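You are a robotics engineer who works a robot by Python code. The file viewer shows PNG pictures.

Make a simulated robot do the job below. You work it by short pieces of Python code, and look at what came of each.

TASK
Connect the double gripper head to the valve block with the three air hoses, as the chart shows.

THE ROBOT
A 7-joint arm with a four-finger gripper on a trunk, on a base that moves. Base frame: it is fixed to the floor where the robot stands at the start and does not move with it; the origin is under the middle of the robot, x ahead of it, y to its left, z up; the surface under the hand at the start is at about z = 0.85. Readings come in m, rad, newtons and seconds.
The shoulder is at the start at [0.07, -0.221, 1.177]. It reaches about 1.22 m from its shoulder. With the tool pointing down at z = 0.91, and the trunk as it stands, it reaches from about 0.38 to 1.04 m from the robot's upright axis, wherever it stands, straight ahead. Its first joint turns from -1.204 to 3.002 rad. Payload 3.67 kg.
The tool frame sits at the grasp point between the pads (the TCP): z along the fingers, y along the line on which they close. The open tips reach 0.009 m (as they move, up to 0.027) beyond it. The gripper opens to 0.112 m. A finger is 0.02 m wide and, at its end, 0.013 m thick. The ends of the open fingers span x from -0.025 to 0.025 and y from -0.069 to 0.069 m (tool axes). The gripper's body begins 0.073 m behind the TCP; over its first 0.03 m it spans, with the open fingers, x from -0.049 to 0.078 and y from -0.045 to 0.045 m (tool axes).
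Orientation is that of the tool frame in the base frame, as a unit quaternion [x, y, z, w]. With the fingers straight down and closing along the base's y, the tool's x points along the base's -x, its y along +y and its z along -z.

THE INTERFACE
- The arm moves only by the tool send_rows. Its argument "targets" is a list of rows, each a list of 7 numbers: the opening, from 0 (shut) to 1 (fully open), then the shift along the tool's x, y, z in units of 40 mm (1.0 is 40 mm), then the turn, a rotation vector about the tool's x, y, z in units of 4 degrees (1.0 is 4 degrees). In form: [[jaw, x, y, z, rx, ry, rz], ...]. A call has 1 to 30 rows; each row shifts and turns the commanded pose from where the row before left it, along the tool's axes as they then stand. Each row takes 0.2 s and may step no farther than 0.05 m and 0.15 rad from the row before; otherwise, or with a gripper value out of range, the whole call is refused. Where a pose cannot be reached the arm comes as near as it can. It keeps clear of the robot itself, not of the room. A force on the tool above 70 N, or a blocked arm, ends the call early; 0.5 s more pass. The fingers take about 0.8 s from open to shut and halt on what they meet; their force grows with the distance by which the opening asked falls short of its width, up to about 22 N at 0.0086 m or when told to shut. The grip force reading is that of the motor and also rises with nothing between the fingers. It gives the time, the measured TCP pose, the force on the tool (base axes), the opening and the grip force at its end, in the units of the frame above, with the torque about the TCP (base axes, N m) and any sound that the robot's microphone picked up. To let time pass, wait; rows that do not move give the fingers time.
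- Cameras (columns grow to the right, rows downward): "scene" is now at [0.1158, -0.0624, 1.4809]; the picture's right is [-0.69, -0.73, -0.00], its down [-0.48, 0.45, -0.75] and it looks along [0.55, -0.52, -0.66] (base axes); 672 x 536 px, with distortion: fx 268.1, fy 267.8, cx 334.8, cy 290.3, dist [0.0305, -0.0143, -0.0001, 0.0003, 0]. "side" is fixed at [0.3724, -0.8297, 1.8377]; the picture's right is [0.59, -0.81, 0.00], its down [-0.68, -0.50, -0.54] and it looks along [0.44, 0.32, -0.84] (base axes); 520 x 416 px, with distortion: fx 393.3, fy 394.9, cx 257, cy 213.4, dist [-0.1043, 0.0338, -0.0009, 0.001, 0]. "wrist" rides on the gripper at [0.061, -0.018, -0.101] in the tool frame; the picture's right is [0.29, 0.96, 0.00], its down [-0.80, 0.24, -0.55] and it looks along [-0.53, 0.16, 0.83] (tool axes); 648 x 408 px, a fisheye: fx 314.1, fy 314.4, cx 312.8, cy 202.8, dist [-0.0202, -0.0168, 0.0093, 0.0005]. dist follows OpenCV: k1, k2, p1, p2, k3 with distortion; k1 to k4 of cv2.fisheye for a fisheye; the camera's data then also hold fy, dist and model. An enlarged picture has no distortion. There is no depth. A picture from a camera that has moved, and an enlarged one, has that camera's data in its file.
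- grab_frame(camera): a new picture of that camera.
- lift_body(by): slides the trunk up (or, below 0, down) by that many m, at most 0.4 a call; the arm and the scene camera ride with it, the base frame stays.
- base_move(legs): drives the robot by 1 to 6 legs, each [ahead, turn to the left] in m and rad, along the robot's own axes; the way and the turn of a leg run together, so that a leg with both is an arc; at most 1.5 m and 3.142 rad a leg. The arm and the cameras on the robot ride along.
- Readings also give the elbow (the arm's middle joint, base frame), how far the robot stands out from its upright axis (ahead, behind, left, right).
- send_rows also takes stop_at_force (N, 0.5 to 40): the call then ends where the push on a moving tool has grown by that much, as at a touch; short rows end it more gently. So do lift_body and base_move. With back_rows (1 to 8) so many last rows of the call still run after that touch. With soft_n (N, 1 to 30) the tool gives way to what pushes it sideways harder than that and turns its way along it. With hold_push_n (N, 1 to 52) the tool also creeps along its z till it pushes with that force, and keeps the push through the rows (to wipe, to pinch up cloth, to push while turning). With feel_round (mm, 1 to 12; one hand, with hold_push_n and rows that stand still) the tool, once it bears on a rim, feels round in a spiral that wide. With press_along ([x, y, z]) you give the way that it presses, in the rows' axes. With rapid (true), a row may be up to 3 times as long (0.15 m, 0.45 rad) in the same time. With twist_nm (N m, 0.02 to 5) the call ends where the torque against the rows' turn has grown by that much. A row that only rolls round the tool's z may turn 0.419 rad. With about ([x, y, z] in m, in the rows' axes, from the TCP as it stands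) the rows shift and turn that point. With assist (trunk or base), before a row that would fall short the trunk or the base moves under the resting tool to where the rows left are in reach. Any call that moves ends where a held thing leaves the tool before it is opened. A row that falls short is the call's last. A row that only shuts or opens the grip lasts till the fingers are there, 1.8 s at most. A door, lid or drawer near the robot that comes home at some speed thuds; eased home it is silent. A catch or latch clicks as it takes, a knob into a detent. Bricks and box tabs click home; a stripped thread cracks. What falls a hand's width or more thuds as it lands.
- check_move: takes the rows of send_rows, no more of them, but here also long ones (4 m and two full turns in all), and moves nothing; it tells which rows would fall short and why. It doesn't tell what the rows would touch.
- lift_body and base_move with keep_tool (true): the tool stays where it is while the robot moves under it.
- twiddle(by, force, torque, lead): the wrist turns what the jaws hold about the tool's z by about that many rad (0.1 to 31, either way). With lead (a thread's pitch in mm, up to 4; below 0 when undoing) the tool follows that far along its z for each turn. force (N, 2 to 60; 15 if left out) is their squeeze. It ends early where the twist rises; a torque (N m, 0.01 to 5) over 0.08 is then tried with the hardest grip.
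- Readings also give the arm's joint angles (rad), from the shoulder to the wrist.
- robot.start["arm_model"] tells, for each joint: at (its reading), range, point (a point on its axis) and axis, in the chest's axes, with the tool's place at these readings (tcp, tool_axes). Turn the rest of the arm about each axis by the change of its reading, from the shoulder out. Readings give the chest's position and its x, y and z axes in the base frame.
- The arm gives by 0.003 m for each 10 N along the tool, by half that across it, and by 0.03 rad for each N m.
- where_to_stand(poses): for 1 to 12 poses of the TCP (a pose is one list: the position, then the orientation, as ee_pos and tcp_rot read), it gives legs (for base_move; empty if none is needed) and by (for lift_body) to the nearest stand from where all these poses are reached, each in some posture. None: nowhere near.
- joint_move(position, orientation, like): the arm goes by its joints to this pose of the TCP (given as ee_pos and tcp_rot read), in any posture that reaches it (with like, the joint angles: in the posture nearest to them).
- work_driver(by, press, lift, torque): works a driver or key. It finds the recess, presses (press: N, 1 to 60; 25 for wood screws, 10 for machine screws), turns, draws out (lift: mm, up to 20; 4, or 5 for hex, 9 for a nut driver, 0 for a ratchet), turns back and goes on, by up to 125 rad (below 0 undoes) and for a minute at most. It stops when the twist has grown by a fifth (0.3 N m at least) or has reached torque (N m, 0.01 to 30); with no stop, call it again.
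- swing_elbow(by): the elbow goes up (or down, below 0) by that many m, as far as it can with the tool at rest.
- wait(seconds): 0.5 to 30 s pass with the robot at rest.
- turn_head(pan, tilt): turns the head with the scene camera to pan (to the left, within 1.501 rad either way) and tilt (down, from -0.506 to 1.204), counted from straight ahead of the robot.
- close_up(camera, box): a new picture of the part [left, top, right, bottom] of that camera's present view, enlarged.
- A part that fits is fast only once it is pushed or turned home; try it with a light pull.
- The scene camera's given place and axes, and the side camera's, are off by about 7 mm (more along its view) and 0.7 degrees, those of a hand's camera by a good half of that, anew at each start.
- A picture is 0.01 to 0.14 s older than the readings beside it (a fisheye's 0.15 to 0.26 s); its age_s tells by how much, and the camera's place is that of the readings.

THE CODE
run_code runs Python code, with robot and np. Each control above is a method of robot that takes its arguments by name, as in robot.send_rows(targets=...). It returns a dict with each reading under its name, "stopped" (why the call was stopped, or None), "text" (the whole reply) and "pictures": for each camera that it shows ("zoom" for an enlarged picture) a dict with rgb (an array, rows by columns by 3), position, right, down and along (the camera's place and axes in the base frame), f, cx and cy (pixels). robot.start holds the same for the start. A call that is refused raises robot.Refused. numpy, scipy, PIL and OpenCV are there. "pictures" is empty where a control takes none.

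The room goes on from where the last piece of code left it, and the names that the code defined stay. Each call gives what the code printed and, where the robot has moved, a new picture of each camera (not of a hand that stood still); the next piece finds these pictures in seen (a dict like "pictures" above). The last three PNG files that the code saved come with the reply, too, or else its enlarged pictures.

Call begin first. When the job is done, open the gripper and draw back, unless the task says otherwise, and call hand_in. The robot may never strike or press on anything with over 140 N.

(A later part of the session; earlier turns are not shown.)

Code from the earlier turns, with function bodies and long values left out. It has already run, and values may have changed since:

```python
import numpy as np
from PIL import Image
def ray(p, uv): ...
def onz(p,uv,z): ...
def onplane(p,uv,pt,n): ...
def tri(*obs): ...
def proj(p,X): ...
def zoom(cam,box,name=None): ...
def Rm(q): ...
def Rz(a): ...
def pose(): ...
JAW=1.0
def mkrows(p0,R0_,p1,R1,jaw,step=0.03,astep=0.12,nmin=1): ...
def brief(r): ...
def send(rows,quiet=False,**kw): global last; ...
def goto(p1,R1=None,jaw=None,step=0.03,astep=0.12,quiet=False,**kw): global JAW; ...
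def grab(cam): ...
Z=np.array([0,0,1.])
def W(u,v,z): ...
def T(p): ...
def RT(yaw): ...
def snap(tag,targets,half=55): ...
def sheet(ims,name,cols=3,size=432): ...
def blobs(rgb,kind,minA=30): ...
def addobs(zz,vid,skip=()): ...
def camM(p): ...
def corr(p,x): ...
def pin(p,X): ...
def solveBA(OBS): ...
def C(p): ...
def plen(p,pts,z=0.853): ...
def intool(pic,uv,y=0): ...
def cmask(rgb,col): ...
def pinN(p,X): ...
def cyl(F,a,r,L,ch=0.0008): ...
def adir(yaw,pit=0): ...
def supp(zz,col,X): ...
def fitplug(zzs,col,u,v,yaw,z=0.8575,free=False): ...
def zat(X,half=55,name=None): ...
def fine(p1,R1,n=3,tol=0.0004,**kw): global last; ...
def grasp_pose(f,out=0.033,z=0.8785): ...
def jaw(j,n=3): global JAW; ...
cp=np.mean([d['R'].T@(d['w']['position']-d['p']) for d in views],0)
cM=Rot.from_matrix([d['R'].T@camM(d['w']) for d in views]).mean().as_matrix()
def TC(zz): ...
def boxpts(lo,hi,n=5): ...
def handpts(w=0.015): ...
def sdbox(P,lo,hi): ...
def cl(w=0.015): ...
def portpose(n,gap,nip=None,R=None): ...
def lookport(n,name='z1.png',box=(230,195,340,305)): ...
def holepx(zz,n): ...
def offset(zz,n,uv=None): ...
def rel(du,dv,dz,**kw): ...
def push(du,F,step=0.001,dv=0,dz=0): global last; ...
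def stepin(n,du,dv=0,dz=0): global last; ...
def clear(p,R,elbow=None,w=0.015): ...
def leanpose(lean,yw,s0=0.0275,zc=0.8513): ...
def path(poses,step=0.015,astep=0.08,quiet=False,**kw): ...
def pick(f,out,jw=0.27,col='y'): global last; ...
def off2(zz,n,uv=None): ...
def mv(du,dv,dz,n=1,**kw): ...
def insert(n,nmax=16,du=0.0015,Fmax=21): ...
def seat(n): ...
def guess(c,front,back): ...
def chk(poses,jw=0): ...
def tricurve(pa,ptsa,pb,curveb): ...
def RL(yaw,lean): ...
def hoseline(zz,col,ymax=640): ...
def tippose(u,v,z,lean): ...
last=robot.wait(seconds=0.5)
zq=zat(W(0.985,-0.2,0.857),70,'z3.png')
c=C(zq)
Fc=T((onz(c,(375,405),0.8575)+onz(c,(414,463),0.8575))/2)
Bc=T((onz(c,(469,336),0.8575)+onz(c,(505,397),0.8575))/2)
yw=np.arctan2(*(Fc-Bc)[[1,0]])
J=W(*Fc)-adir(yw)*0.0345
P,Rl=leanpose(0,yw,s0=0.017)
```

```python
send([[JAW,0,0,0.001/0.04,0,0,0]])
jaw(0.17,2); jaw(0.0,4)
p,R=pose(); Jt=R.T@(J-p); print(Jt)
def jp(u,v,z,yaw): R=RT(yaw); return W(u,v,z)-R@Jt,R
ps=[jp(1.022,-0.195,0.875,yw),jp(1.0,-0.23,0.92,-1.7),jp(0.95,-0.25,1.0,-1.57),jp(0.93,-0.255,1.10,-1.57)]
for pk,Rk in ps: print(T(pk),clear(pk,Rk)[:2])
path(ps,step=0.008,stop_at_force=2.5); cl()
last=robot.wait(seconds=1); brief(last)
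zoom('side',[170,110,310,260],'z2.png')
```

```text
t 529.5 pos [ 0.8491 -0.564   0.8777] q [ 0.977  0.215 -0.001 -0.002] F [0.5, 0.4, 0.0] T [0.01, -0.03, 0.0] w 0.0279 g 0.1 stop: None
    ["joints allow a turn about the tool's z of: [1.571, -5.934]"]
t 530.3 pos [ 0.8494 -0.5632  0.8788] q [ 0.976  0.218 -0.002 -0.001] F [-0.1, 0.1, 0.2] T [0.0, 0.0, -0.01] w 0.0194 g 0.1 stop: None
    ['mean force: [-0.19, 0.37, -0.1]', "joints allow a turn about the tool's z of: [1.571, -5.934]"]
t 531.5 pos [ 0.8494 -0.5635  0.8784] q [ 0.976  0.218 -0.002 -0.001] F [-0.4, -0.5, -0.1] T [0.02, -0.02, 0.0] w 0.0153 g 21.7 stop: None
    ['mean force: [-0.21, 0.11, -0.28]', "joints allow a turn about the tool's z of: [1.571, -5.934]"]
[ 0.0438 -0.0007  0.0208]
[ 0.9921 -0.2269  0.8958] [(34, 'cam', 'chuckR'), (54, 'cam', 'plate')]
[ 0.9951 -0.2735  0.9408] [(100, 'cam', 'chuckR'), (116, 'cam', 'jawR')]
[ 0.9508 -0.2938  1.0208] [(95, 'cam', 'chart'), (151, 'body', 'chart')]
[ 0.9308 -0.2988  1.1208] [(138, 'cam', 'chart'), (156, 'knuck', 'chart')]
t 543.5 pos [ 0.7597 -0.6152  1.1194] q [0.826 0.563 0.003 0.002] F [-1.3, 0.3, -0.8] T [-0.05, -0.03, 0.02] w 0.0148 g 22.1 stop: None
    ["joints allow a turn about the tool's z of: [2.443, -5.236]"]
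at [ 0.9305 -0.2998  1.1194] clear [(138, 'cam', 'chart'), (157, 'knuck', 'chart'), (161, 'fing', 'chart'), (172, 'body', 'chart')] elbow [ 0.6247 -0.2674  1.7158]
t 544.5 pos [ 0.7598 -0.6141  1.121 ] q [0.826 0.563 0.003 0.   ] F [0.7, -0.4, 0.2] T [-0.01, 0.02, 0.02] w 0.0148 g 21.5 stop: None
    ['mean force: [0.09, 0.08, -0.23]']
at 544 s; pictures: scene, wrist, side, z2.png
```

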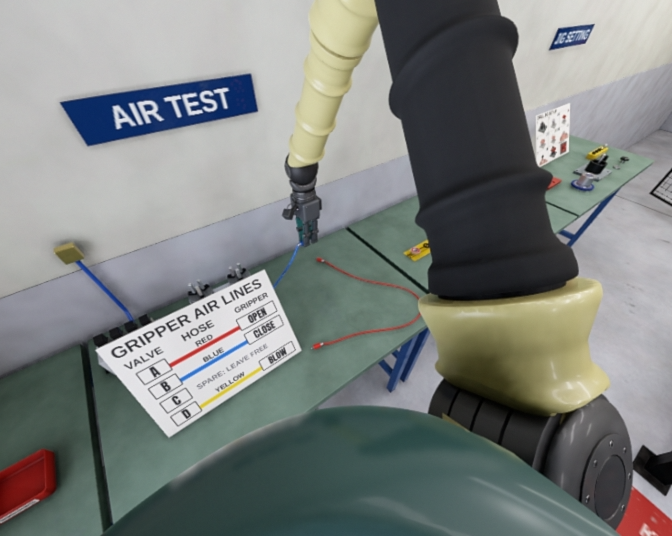

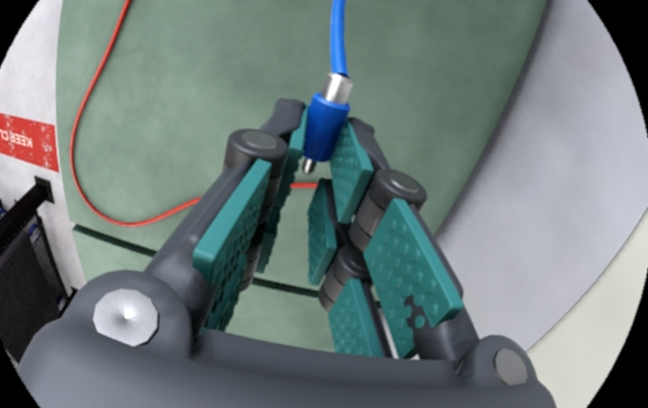

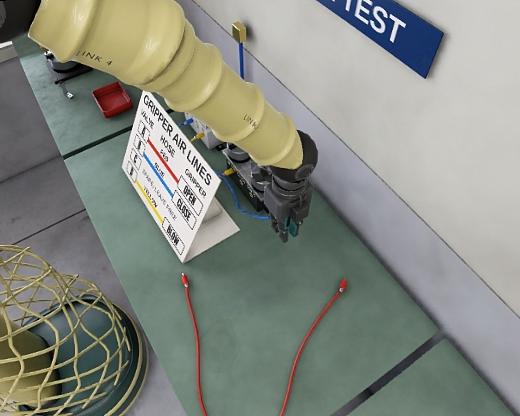

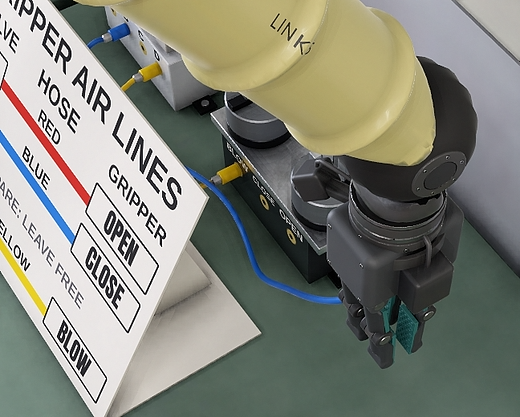

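```python
ps=[jp(0.90,-0.295,1.0,-1.65),jp(0.88,-0.33,0.90,-1.72),jp(0.88,-0.335,0.862,-1.72)]
path(ps,step=0.008,stop_at_force=2.5)
goto(pose()[0]-Z*0.006,step=0.002,stop_at_force=2.5)
jaw(0.16,2); jaw(0.28,3)
goto(pose()[0]+Z*0.04,step=0.01)
goto(W(0.88,-0.335,0.93),RT(-1.72),jaw=0.35,step=0.015); last=robot.wait(seconds=0.5)
zq=zat(W(0.877,-0.355,0.857),70,'z1.png')
zoom('side',[170,130,330,320],'z2.png')
f=fitplug([zq],'b',0.875,-0.369,-1.72)
```

```text
t 555.7 pos [ 0.6796 -0.6707  0.883 ] q [0.863 0.505 0.    0.   ] F [0.1, 0.1, -0.9] T [0.0, -0.01, 0.01] w 0.0148 g 22.0 stop: None
    ["joints allow a turn about the tool's z of: [2.618, -5.236]"]
t 557.2 pos [ 0.6787 -0.6687  0.8779] q [0.863 0.505 0.    0.   ] F [0.5, 0.1, 1.3] T [0.02, -0.01, 0.03] w 0.0148 g 21.6 stop: stopped in row 4: the force on the tool changed by as much as was asked; the commanded pose now lies on the row's line, as far along as the tool got
    ["joints allow a turn about the tool's z of: [2.618, -5.236]", "stopped in row 4: the force on the tool changed by as much as was asked; the commanded pose now lies on the row's line, as far along as the tool got"]
t 557.9 pos [ 0.6787 -0.6691  0.8774] q [0.863 0.505 0.    0.   ] F [-0.7, 0.4, -0.3] T [-0.02, -0.03, -0.03] w 0.0175 g 0.1 stop: None
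    ['mean force: [-0.16, 0.0, 0.21]', "joints allow a turn about the tool's z of: [2.618, -5.236]"]
t 558.9 pos [ 0.6791 -0.6689  0.8774] q [0.863 0.505 0.    0.   ] F [0.1, -0.8, -0.3] T [-0.02, 0.02, 0.02] w 0.0318 g 0.1 stop: None
    ['mean force: [-0.08, -0.06, 0.12]', "joints allow a turn about the tool's z of: [2.618, -5.236]"]
t 560.8 pos [ 0.6795 -0.6701  0.9176] q [0.863 0.505 0.    0.   ] F [0.0, -0.5, 0.2] T [0.01, 0.03, 0.02] w 0.0318 g 0.0 stop: None
    ["joints allow a turn about the tool's z of: [2.618, -5.236]"]
t 562.2 pos [ 0.7005 -0.629   0.9305] q [ 0.866  0.5    0.001 -0.001] F [-0.1, -0.4, -0.1] T [-0.01, 0.01, -0.01] w 0.0398 g 0.0 stop: None
    ["joints allow a turn about the tool's z of: [2.443, -5.411]"]
fit [ 0.8766 -0.3717  0.8573 -1.7214  0.0083  0.0076  0.0241] rms px 1.95
at 563 s; pictures: scene, wrist, side, z1.png, z2.png
```

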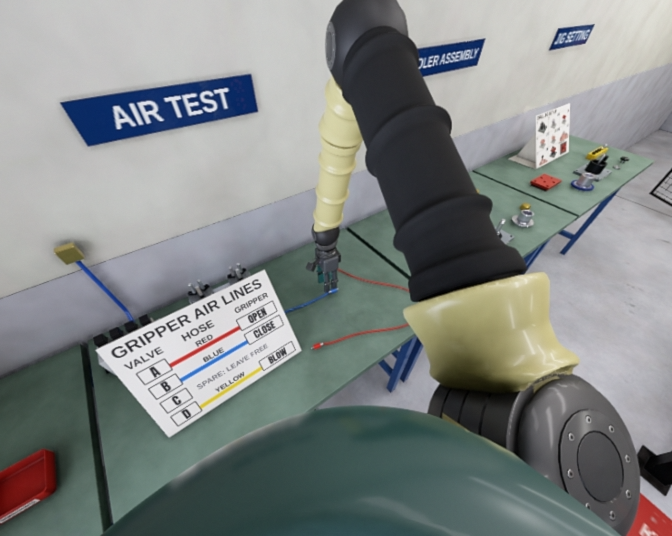

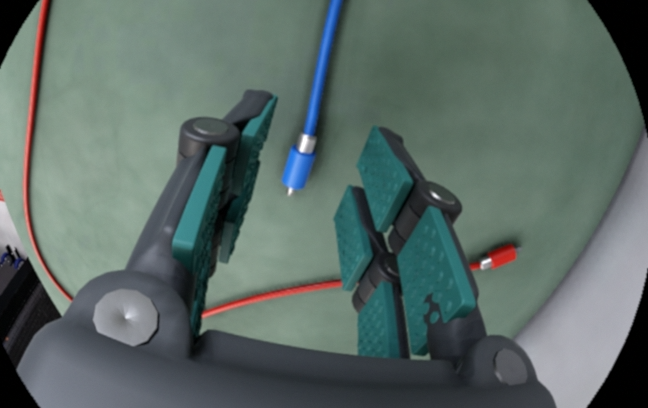

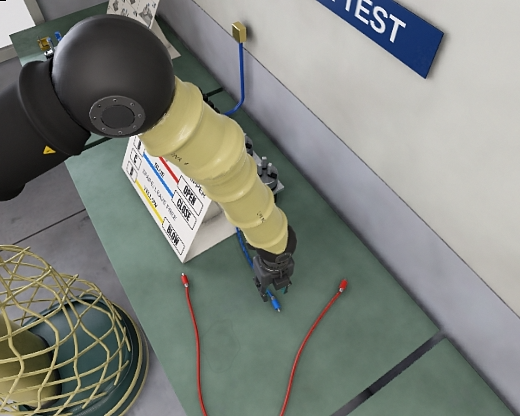

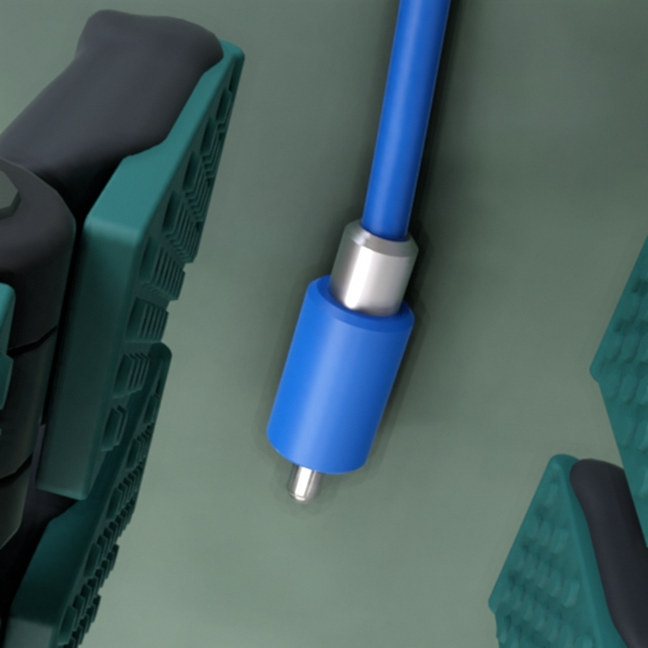

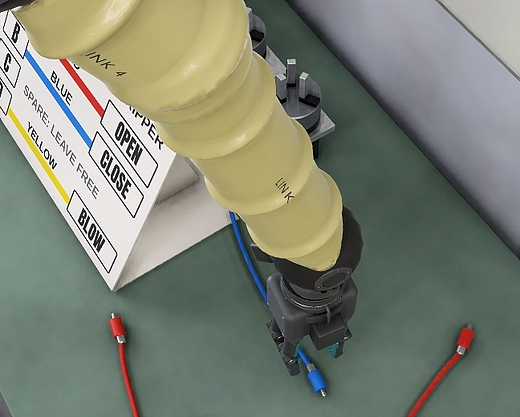

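```python
zz=pick(f,0.0355,jw=0.27,col='b')
p,R=pose(); ff=fitplug([zz],'b',*f[[0,1,3]])
Rt=camM(zz)@cM.T; pt=zz['position']-Rt@cp; print(Rt.T@(W(*ff[:3])-pt), p[2])
```

```text
fit [ 0.8755 -0.3738  0.8575 -1.7155  0.0104  0.0076  0.0241] rms px 2.71
corr [-0.0003 -0.0003 -0.0195]
t 565.9 pos [ 0.6993 -0.6322  0.8782] q [ 0.864  0.504 -0.004  0.003] F [-0.5, -0.1, -0.9] T [0.02, -0.02, -0.03] w 0.0302 g 0.0 stop: None
    ["joints allow a turn about the tool's z of: [2.443, -5.411]"]
fit [ 0.8763 -0.3739  0.8556 -1.7171 -0.0041  0.0076  0.0241] rms px 4.55
[-0.0366  0.0009  0.0231] 0.8782
at 566 s; pictures: scene, wrist, side, z1.png, z2.png
```

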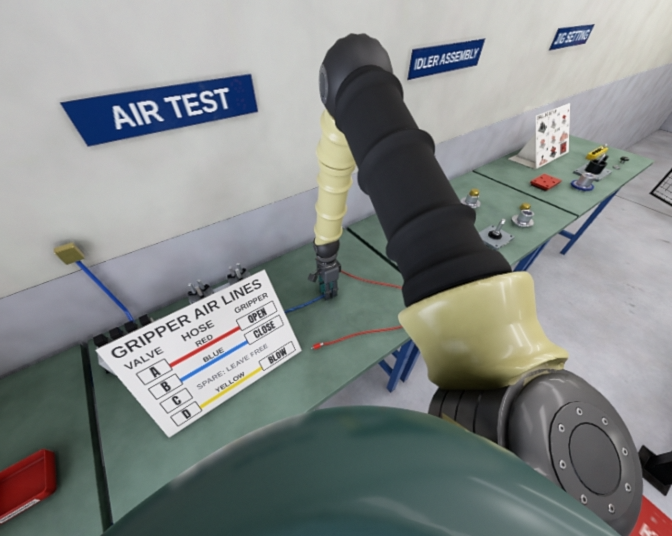

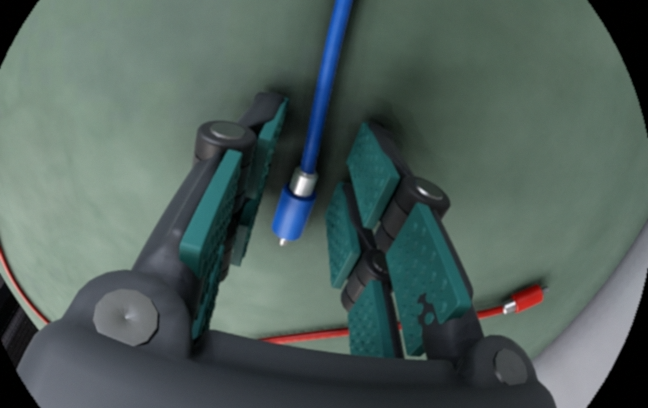

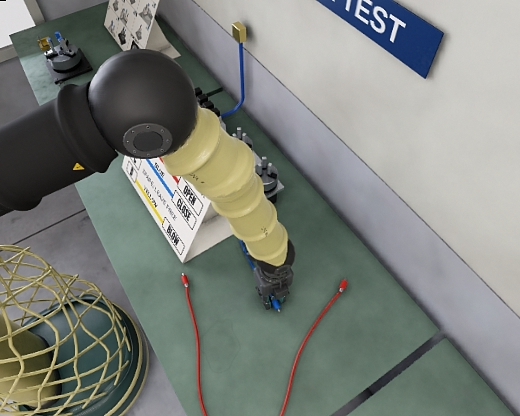

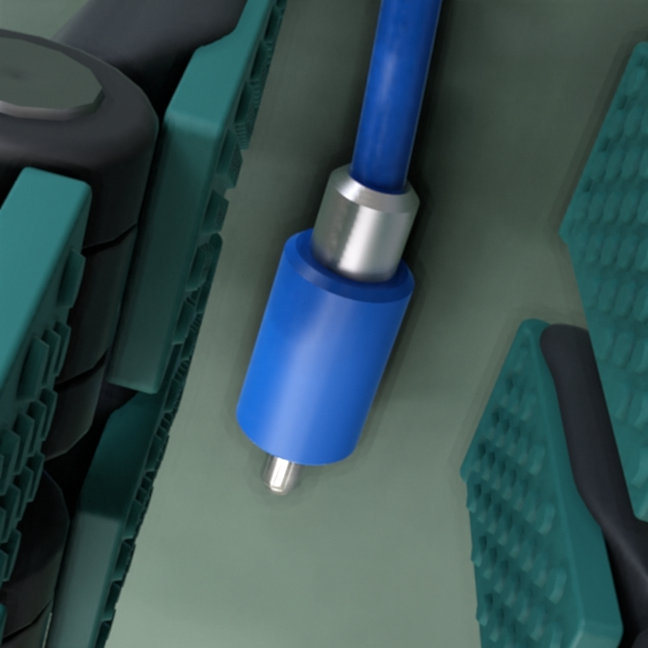

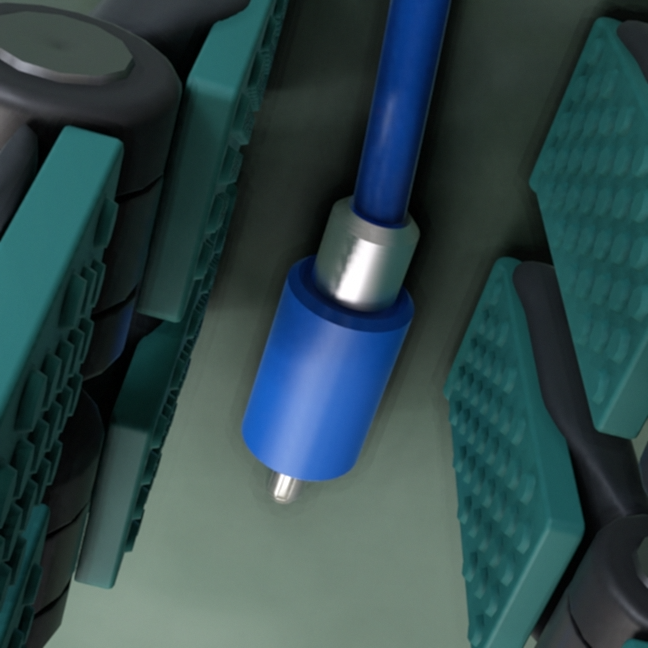

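```python
z_a=pose()[0][2]
jaw(0.17,2); z_b=pose()[0][2]; jaw(0.0,4); zgrip=np.mean([z_a,z_b,pose()[0][2]]); print(zgrip)
goto(W(0.88,-0.325,0.93),step=0.01)
zg2=zoom('wrist',[235,150,355,270],'z1.png')
ps=[(W(0.85,-0.30,0.97),RT(-1.4)),(W(0.83,-0.25,0.98),RT(-0.7)),(W(0.85,-0.20,0.97),RT(0.0))]
for pk,Rk in ps: print(T(pk),clear(pk,Rk)[:2])
path(ps,step=0.008,stop_at_force=3); cl()
last=robot.wait(seconds=0.5)
zoom('scene',[250,240,370,350],'z2.png'); zoom('side',[170,130,330,320],'z3.png')
```

```text
t 566.6 pos [ 0.6994 -0.6308  0.8776] q [ 0.864  0.504 -0.003  0.002] F [0.0, 0.0, 0.8] T [0.0, -0.04, 0.02] w 0.0183 g 0.0 stop: None
    ['mean force: [0.1, 0.15, 0.08]', "joints allow a turn about the tool's z of: [2.443, -5.411]"]
t 568.4 pos [ 0.699  -0.6311  0.8779] q [ 0.864  0.504 -0.004  0.002] F [0.3, 0.2, 1.1] T [0.03, 0.03, -0.05] w 0.0149 g 21.8 stop: None
    ['mean force: [0.03, 0.38, 0.45]', "joints allow a turn about the tool's z of: [2.443, -5.411]"]
0.8779
t 570.1 pos [ 0.7038 -0.621   0.9307] q [ 0.864  0.504 -0.003  0.002] F [-0.1, 0.4, 0.2] T [-0.01, 0.01, 0.0] w 0.0149 g 21.6 stop: None
    ["joints allow a turn about the tool's z of: [2.443, -5.411]"]
[ 0.85 -0.3   0.97] [(98, 'cam', 'chart'), (148, 'body', 'chart')]
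[ 0.83 -0.25  0.98] [(79, 'body', 'chart'), (85, 'knuck', 'chart')]
[ 0.85 -0.2   0.97] [(36, 'body', 'chart'), (43, 'knuck', 'chart')]
t 577.1 pos [ 0.7213 -0.495   0.9708] q [ 0.184  0.983  0.002 -0.002] F [-0.2, 0.3, -0.3] T [-0.03, -0.01, -0.01] w 0.0149 g 21.7 stop: None
    ["joints allow a turn about the tool's z of: [4.189, -3.84]"]
at [ 0.8513 -0.2015  0.9708] clear [(38, 'body', 'chart'), (45, 'knuck', 'chart'), (55, 'fl', 'chart'), (67, 'fing', 'chart')] elbow [ 0.6751 -0.2928  1.6334]
at 578 s; pictures: scene, wrist, side, z1.png, z2.png, z3.png
```

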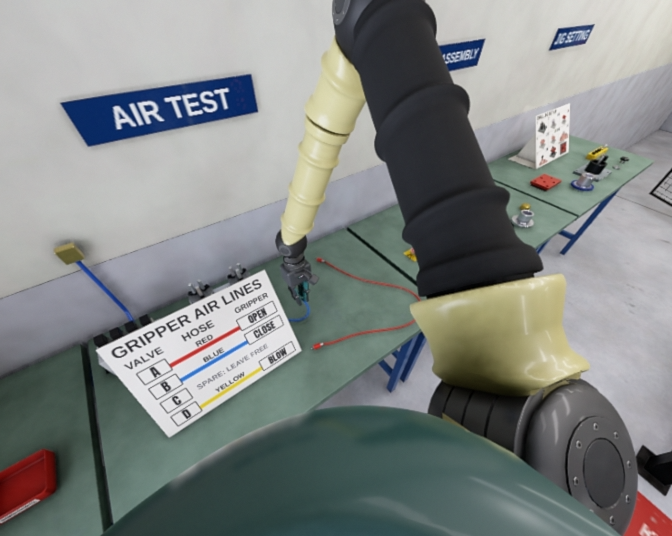

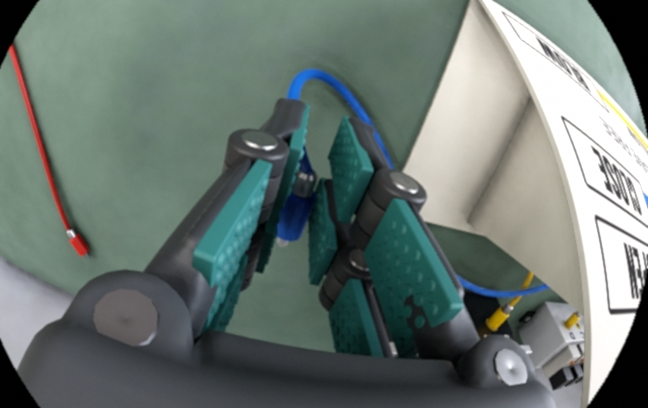

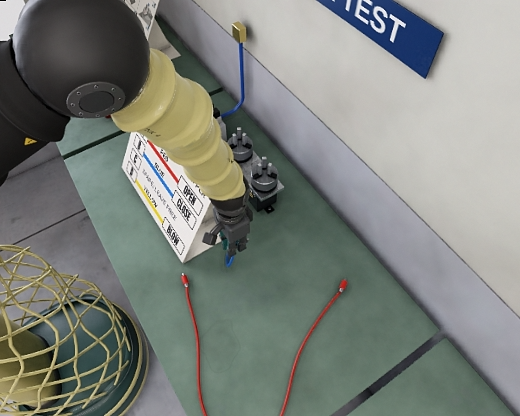

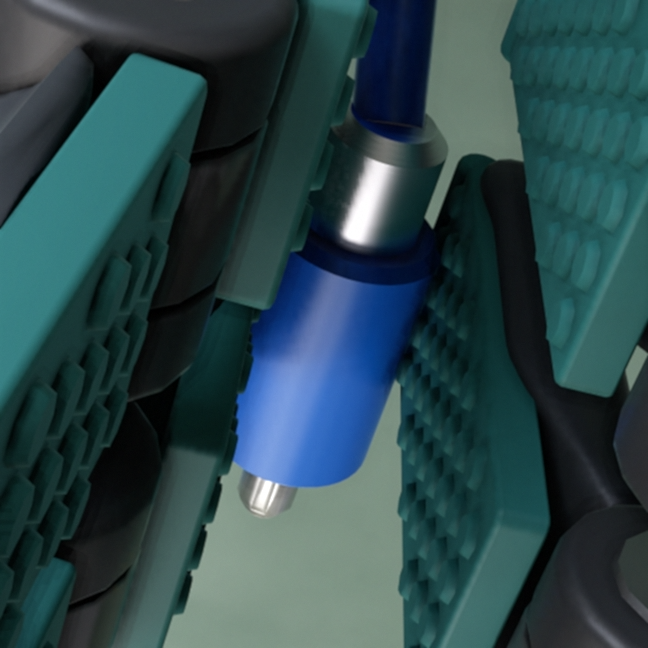

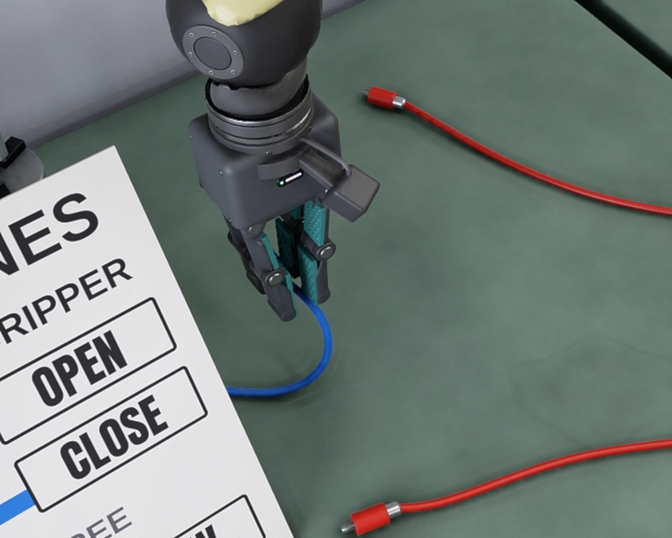

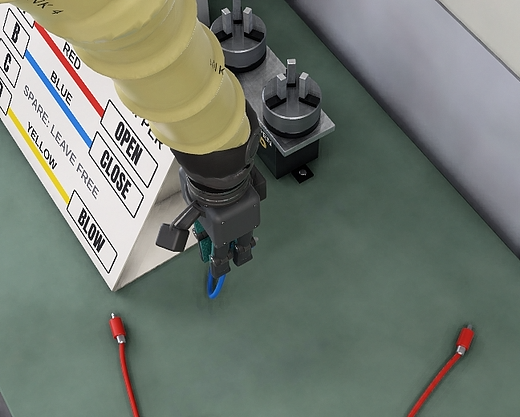

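```python
NIP=onz(TC(zg2),(267,492),0.0208); print(NIP)
ps=[(W(0.86,-0.19,0.93),RT(0)),(W(0.92,-0.165,0.925),RT(0)),(W(0.9435,-0.14,0.922),RT(0)),(W(0.9435,-0.08,0.922),RT(0))]
for pk,Rk in ps: print(T(pk),clear(pk,Rk,last['elbow'])[:2])
path(ps[1:] if clear(*ps[0],last['elbow'])[0][0]<15 else ps,step=0.008,stop_at_force=3); cl()
last=robot.wait(seconds=0.5); brief(last)
zoom('side',[185,150,300,290],'z3.png')
```

```text
[-0.0421  0.0009  0.0208]
[ 0.86 -0.19  0.93] [(26, 'body', 'chart'), (36, 'ball', 'chart')]
[ 0.92  -0.165  0.925] [(21, 'fl', 'chart'), (22, 'ball', 'chart')]
[ 0.9435 -0.14    0.922 ] [(22, 'knuck', 'plate'), (24, 'cam', 'chart')]
[ 0.9435 -0.08    0.922 ] [(10, 'box', 'baseR'), (12, 'cam', 'chart')]
t 586.1 pos [ 0.8509 -0.4138  0.9215] q [0.18  0.984 0.    0.   ] F [0.0, 0.6, 0.4] T [0.0, 0.0, -0.06] w 0.0149 g 21.5 stop: None
    ["joints allow a turn about the tool's z of: [3.665, -4.014]"]
at [ 0.9429 -0.079   0.9215] clear [(10, 'box', 'baseR'), (12, 'cam', 'chart'), (15, 'box', 'chuckR'), (18, 'box', 'jawR')] elbow [ 0.736  -0.2104  1.5563]
t 586.7 pos [ 0.8509 -0.4138  0.9216] q [0.18  0.984 0.    0.   ] F [0.3, 0.0, -0.2] T [-0.01, -0.01, 0.01] w 0.0149 g 21.6 stop: None
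    ['mean force: [-0.31, -0.11, 0.02]']
at 587 s; pictures: scene, wrist, side, z3.png
```

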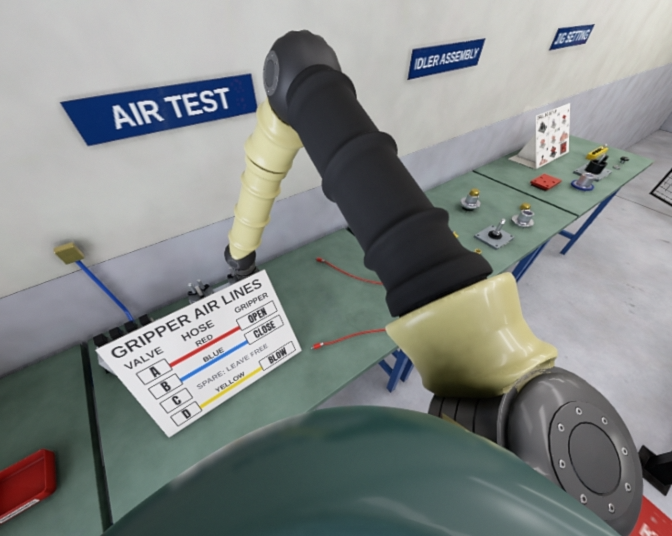

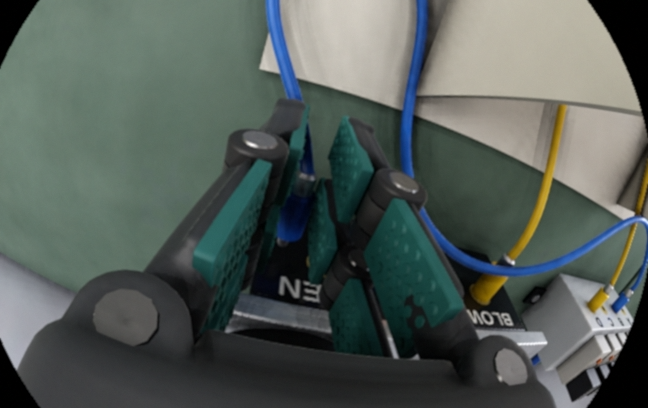

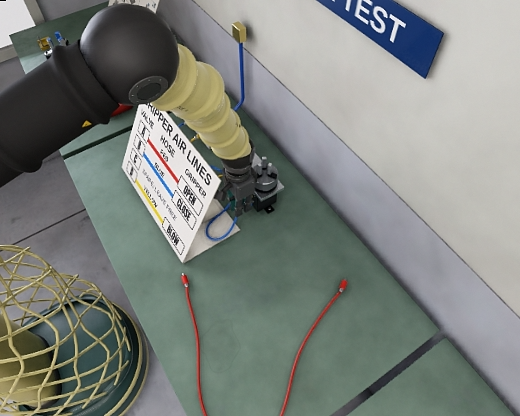

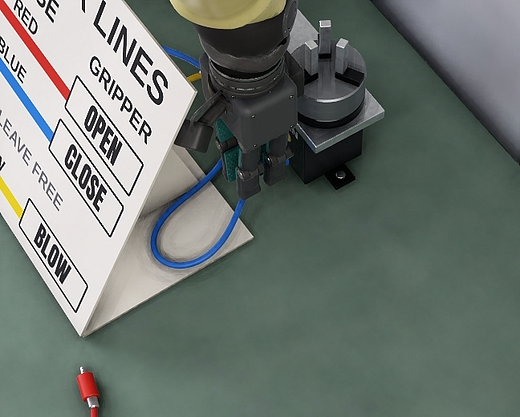

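```python
P,Rp=portpose('CLOSE',0.0045); print(T(P))
Pt=T(P)
path([(W(0.9437,-0.075,0.94),Rp),(W(0.9437,Pt[1],0.94),Rp)],step=0.006,stop_at_force=3); cl()
zoom('wrist',[190,0,520,330],'z2.png')
if not last['stopped']:
    goto(P,Rp,step=0.004,stop_at_force=3); cl()
last=robot.wait(seconds=0.5); brief(last)
zB=lookport('CLOSE')
zoom('side',[185,140,290,260],'z3.png')
```

```text
[ 0.9438 -0.0006  0.9208]
t 590.9 pos [ 0.8796 -0.341   0.9393] q [ 0.185  0.983 -0.001  0.   ] F [-0.1, -1.0, 0.0] T [0.0, 0.04, -0.03] w 0.0149 g 21.8 stop: None
    ["joints allow a turn about the tool's z of: [3.316, -4.014]"]
at [ 0.9434 -0.0008  0.9393] clear [(5, 'cam', 'chart'), (22, 'knuck', 'plate'), (24, 'fing', 'plate'), (24, 'knuck', 'head')] elbow [ 0.7388 -0.1553  1.5668]
t 592.4 pos [ 0.8817 -0.3405  0.921 ] q [ 0.185  0.983 -0.001  0.001] F [-0.1, 0.7, -0.4] T [0.0, 0.01, -0.05] w 0.0149 g 22.0 stop: None
    ["joints allow a turn about the tool's z of: [3.316, -4.014]"]
at [0.9452 0.0004 0.921 ] clear [(3, 'cam', 'chart'), (20, 'knuck', 'plate'), (21, 'knuck', 'head'), (22, 'fing', 'plate')] elbow [ 0.7424 -0.1565  1.5552]
t 592.9 pos [ 0.8816 -0.3407  0.9211] q [ 0.185  0.983 -0.001  0.001] F [0.0, 0.6, -0.5] T [0.01, 0.01, 0.01] w 0.0149 g 22.2 stop: None
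    ['mean force: [-0.12, -0.14, 0.08]']
pred port px [302.3459 302.4012] nip px [325.6235 264.9229]
at 593 s; pictures: scene, wrist, side, z2.png, z1.png, z3.png
```

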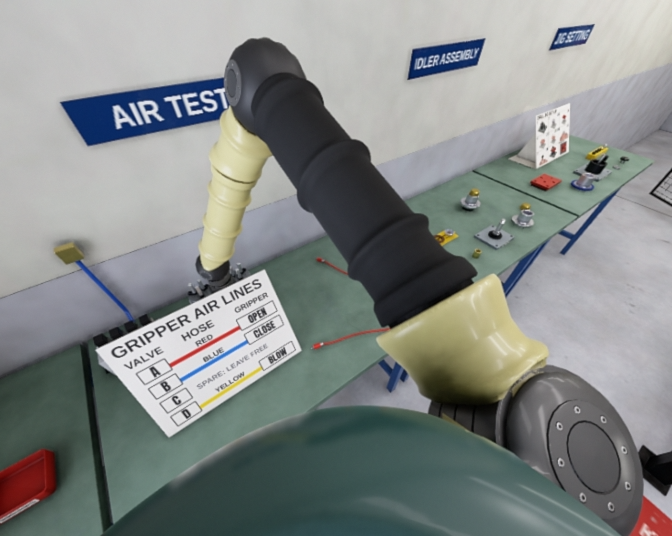

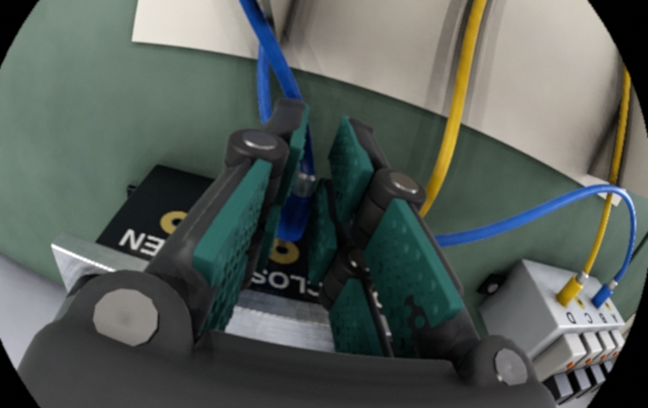

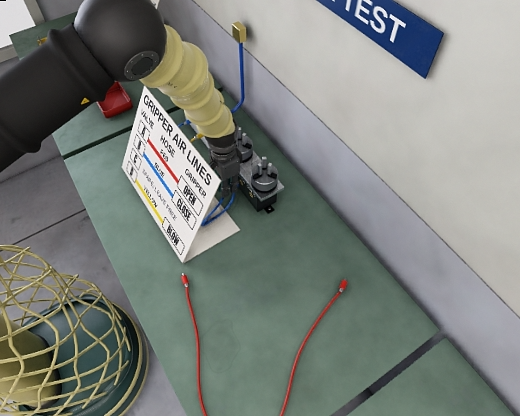

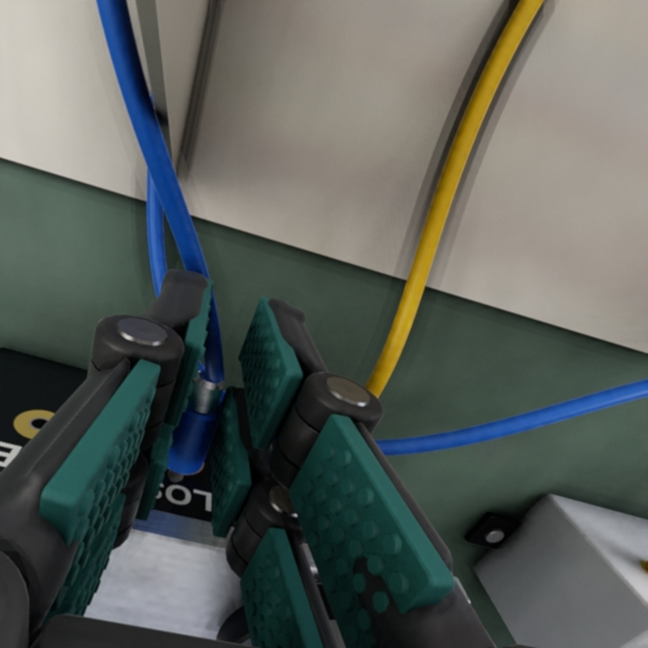

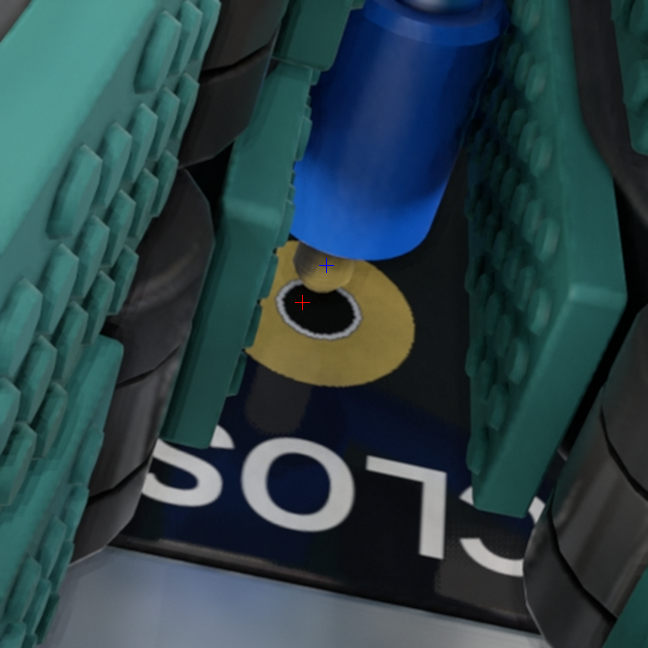

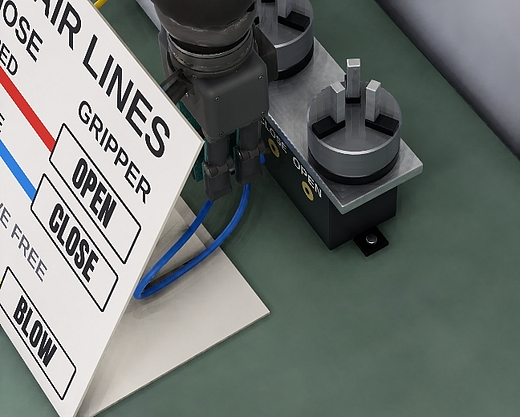

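```python
NIP=onz(TC(zB),(324,264),0.0208); print(NIP)
d=off2(zB,'CLOSE',(318,309))
mv(0.001,d[1],d[2]*0.6)
ok=insert('CLOSE'); print(ok)
zB=lookport('CLOSE')
```

```text
[-0.0421  0.0007  0.0208]
by readings [ 0.0059 -0.0005 -0.0004] with picture [ 0.0057  0.0008 -0.0004]
TCP [ 0.9474 -0.0005  0.9207] tip [-0.001  -0.0003 -0.0001] F [-0.2 -0.6  0. ] M [-0.02 -0.01  0.  ] w 0.0149 []
TCP [ 0.9476 -0.0004  0.9215] tip [-0.0007 -0.0001  0.0008] F [ 0.3 -0.1 -0.1] M [-0.    0.03  0.03] w 0.0149 []
TCP [0.9501 0.0003 0.9214] tip [0.0018 0.0006 0.0006] F [-1.   0.1 -0.1] M [-0.02  0.02  0.01] w 0.0149 []
TCP [0.9505 0.0005 0.9216] tip [0.0021 0.0008 0.0007] F [-2.9  0.2 -1.3] M [-0.04  0.13 -0.01] w 0.0149 []
TCP [ 0.951  -0.001   0.9226] tip [ 0.0026 -0.0007  0.0017] F [-5.4 -0.8  1.2] M [ 0.    0.13 -0.01] w 0.0149 []
TCP [ 0.9532 -0.0012  0.9226] tip [ 0.0047 -0.0009  0.0017] F [-6.4 -0.7 -0. ] M [-0.01  0.18  0.  ] w 0.0149 []
TCP [ 0.9535 -0.0012  0.9225] tip [ 0.0051 -0.0009  0.0016] F [-8.1 -1.   1.4] M [-0.02  0.12 -0.07] w 0.0149 []
TCP [0.9528 0.001  0.9217] tip [0.0043 0.0012 0.0008] F [-11.   -0.9   2.4] M [-0.02  0.15 -0.06] w 0.0149 []
TCP [0.9532 0.001  0.9217] tip [0.0047 0.0013 0.0006] F [-12.6  -0.1   2.6] M [-0.01  0.18 -0.01] w 0.0149 []
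TCP [0.9548 0.0003 0.9224] tip [0.0062 0.0004 0.0012] F [-14.   -1.3   2.9] M [-0.03  0.16 -0.05] w 0.0149 []
TCP [0.9552 0.0002 0.9224] tip [0.0066 0.0005 0.0012] F [-15.4  -0.3   3.1] M [-0.    0.22 -0.06] w 0.0149 []
TCP [0.957  0.0002 0.9222] tip [0.0085 0.0004 0.0011] F [-11.8  -0.8   1.6] M [-0.01  0.18 -0.02] w 0.0149 ['heard: snap']
True
pred port px [324.5063 184.0116] nip px [324. 264.]
at 604 s; pictures: scene, wrist, side, z1.png
```

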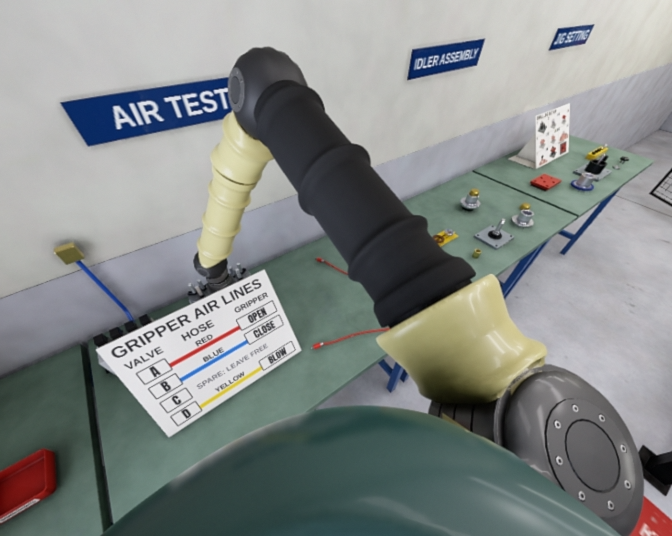

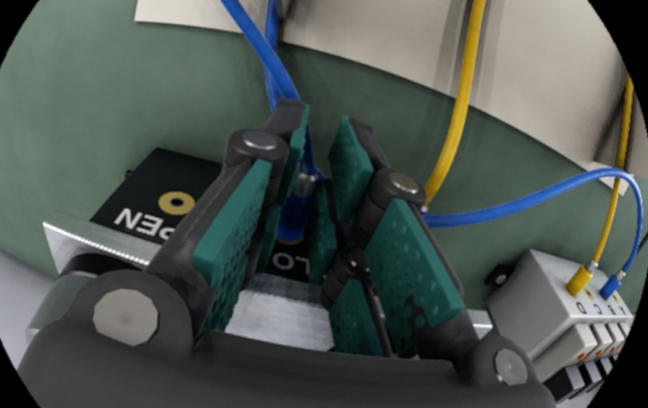

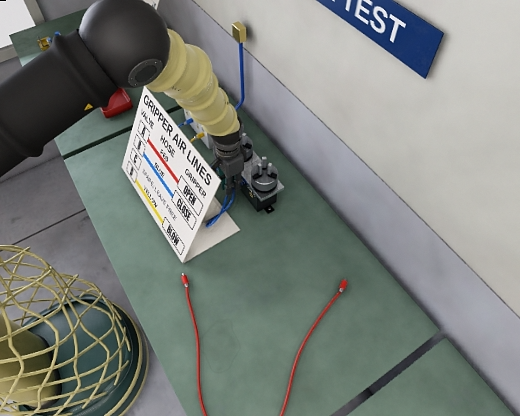

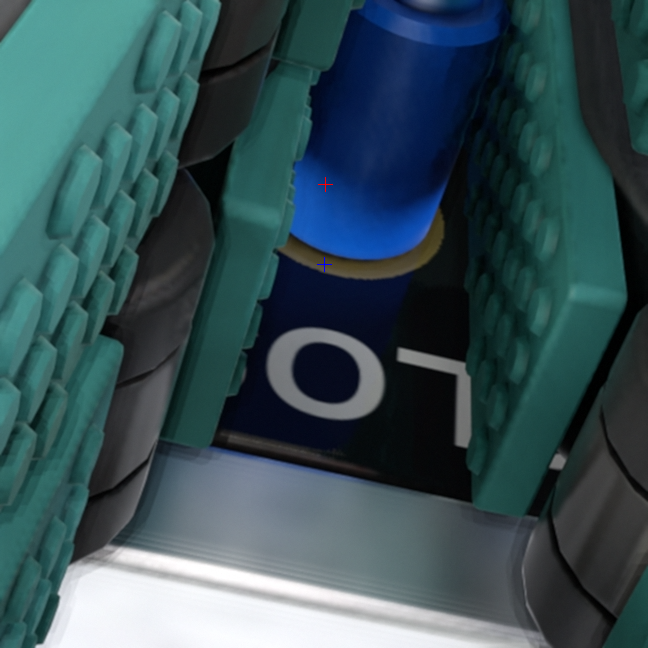

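```python
seat('CLOSE')
jaw(0.22,4)
goto(W(0.956,0.0,0.958),step=0.008,stop_at_force=3); cl(0.026)
zoom('wrist',[180,0,480,300],'z2.png')
if not last['stopped']:
    goto(W(0.954,-0.19,0.957),step=0.015,stop_at_force=3); cl(0.026)
goto(W(0.95,-0.22,1.08),RT(1.4),jaw=0.8); last=robot.wait(seconds=0.5)
zoom('wrist',[180,100,440,360],'z3.png')
```

```text
TCP [0.9574 0.0001 0.9222] tip [0.0089 0.0004 0.0011] F [-12.6   0.5   2.2] M [-0.02  0.19  0.  ] w 0.0149 []
TCP [0.9575 0.0001 0.9223] tip [0.0089 0.0003 0.001 ] F [-17.6   0.1   2.4] M [-0.03  0.28 -0.03] w 0.0149 []
TCP [0.9575 0.0002 0.9221] tip [0.009  0.0004 0.0011] F [-11.6  -0.7   1.9] M [-0.01  0.14  0.02] w 0.0149 []
TCP [0.9574 0.     0.922 ] tip [0.009  0.0003 0.0011] F [-3.9 -0.3 -1. ] M [-0.02  0.08  0.05] w 0.0149 []
TCP [0.9574 0.0001 0.9219] tip [0.009  0.0004 0.0011] F [-2.2 -1.5  0.5] M [-0.01  0.1  -0.07] w 0.0149 []
TCP [0.9573 0.0002 0.9217] tip [0.009  0.0004 0.0011] F [ 1.4 -1.9  0.5] M [-0.01 -0.05 -0.05] w 0.0149 []
TCP [0.9574 0.0002 0.9218] tip [0.0091 0.0004 0.0011] F [ 4.5 -2.8 -1.6] M [-0.06 -0.03 -0.11] w 0.0149 []
TCP [0.9573 0.0002 0.9217] tip [0.009  0.0004 0.0011] F [ 8.1 -2.7 -1.7] M [-0.04 -0.09 -0.06] w 0.0149 []
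pred port px [340.7281 196.1977] nip px [324. 264.]
TCP [0.9573 0.0002 0.9218] tip [0.0089 0.0004 0.0011] F [ 2.4 -1.7 -1.2] M [-0.06  0.01 -0.04] w 0.0149 []
t 613.6 pos [ 0.8925 -0.3447  0.9224] q [0.183 0.983 0.    0.002] F [-0.2, 0.1, 0.3] T [-0.06, -0.02, 0.03] w 0.0248 g 0.5 stop: None
    ['mean force: [0.52, -0.97, -0.22]', "joints allow a turn about the tool's z of: [3.316, -4.014]"]
t 615.4 pos [ 0.8918 -0.3451  0.9564] q [0.183 0.983 0.    0.003] F [-1.4, 0.4, -0.5] T [-0.03, 0.0, 0.04] w 0.0248 g 0.0 stop: None
    ["joints allow a turn about the tool's z of: [3.316, -4.014]"]
at [ 0.9562 -0.0002  0.9564] clear [(8, 'cam', 'chart'), (11, 'fing', 'plate'), (12, 'fing', 'head'), (17, 'knuck', 'chuckR')] elbow [ 0.7355 -0.1624  1.5738]
t 623.3 pos [ 0.821  -0.5214  0.9578] q [0.183 0.983 0.    0.002] F [-0.8, -0.9, -0.2] T [0.04, 0.0, 0.03] w 0.0248 g 0.0 stop: None
    ["joints allow a turn about the tool's z of: [3.84, -3.84]"]
at [ 0.9538 -0.1902  0.9578] clear [(48, 'knuck', 'plate'), (53, 'body', 'chart'), (56, 'fing', 'plate'), (61, 'fl', 'chart')] elbow [ 0.7046 -0.3076  1.5751]
t 626.1 pos [ 0.8059 -0.5494  1.0795] q [-0.494  0.87  -0.001 -0.002] F [0.0, -0.4, 0.0] T [0.05, 0.05, -0.02] w 0.0896 g 0.0 stop: None
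    ["joints allow a turn about the tool's z of: [5.236, -2.269]"]
at 627 s; pictures: scene, wrist, side, z1.png, z2.png, z3.png
```

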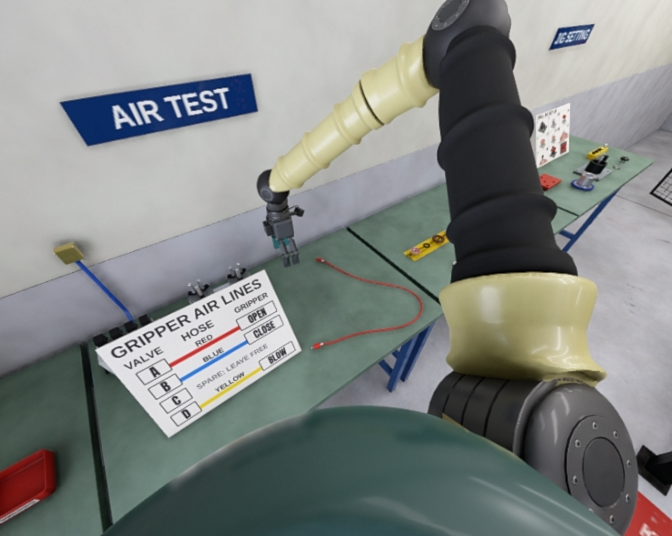

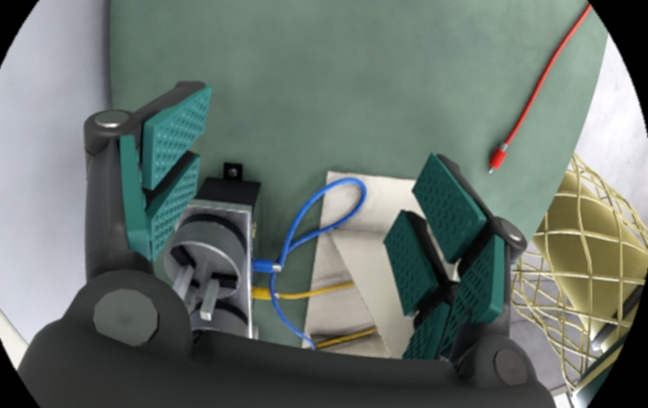

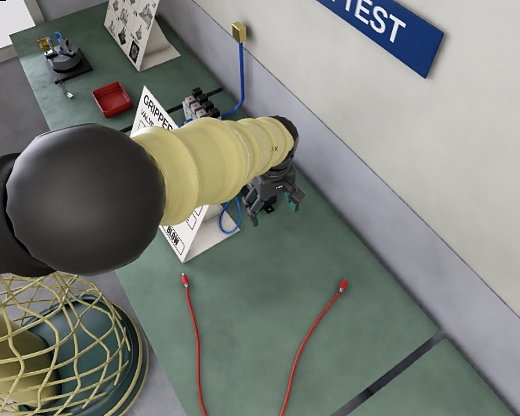

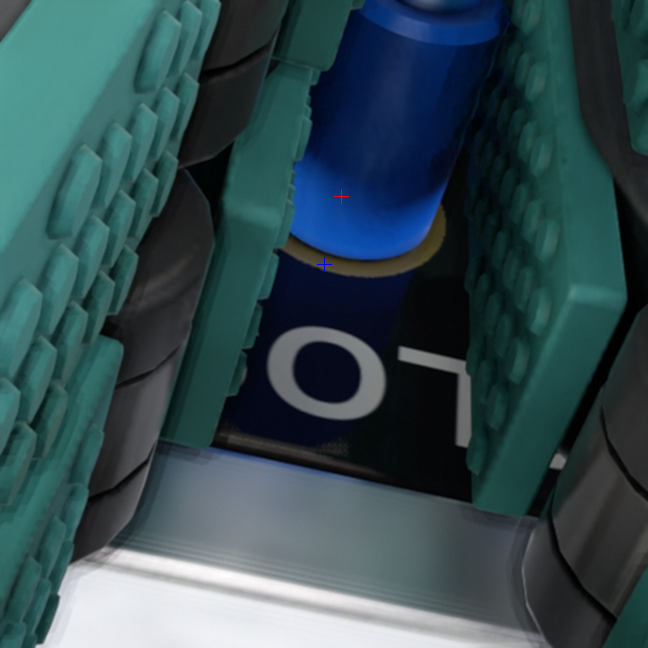

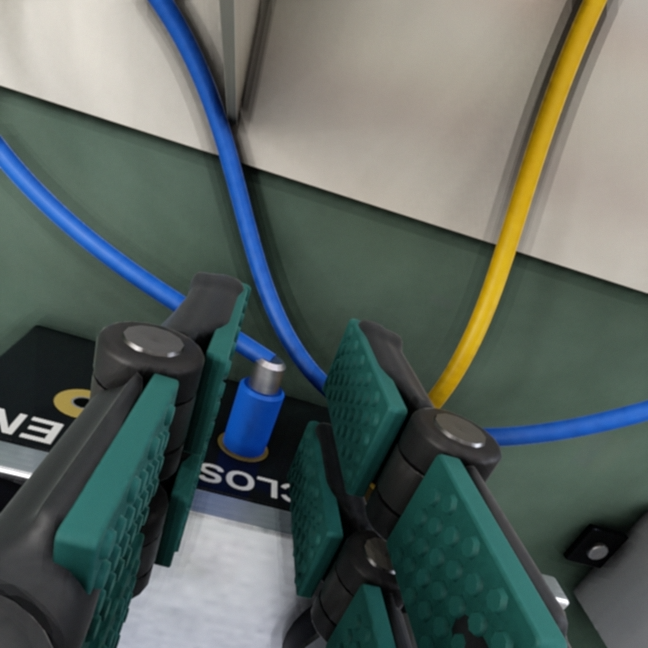

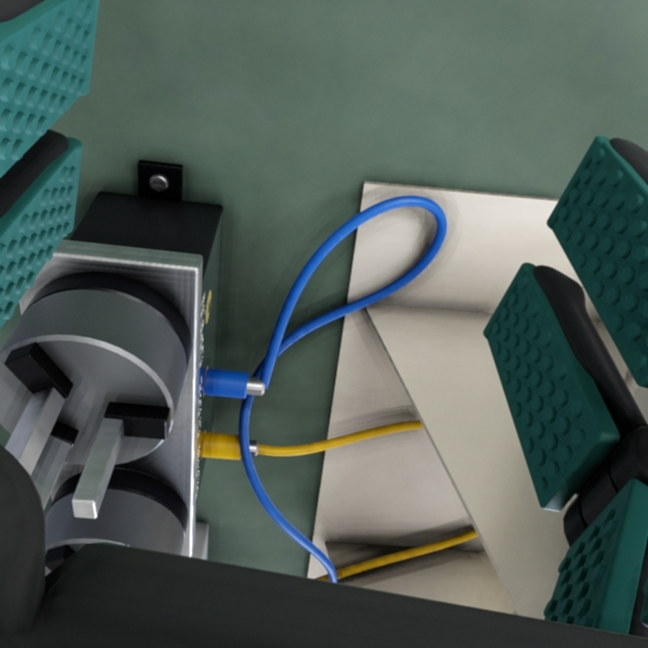

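```python
zv1=zoom('wrist',[230,140,400,310])
goto(W(1.0,-0.22,1.06),RT(1.9)); last=robot.wait(seconds=0.5)
zv2=zat(W(0.93,-0.06,0.89),85,'z1.png')
Image.fromarray(zv1['rgb']).save('z0.png')
goto(W(1.03,-0.42,0.95),RT(0.5),jaw=0.4); last=robot.wait(seconds=0.5)
zq=zat(W(1.055,-0.417,0.857),70,'z2.png')
f=fitplug([zq],'r',1.07,-0.409,0.5)
```

```text
t 628.1 pos [ 0.8542 -0.5662  1.06  ] q [-0.694  0.72   0.002  0.002] F [-0.5, 0.5, -0.5] T [0.0, -0.03, 0.03] w 0.0896 g 0.0 stop: None
    ["joints allow a turn about the tool's z of: [5.76, -1.745]"]
t 631.5 pos [ 0.8078 -0.7649  0.9492] q [-0.067  0.998  0.001  0.   ] F [-0.2, 0.5, 0.3] T [-0.03, 0.01, 0.0] w 0.044 g 0.0 stop: None
    ["joints allow a turn about the tool's z of: [4.363, -2.793]"]
fit [ 1.0686 -0.4063  0.8582  0.5503  0.0121  0.0076  0.0241] rms px 1.45
at 632 s; pictures: scene, wrist, side, z1.png, z0.png, z2.png
```

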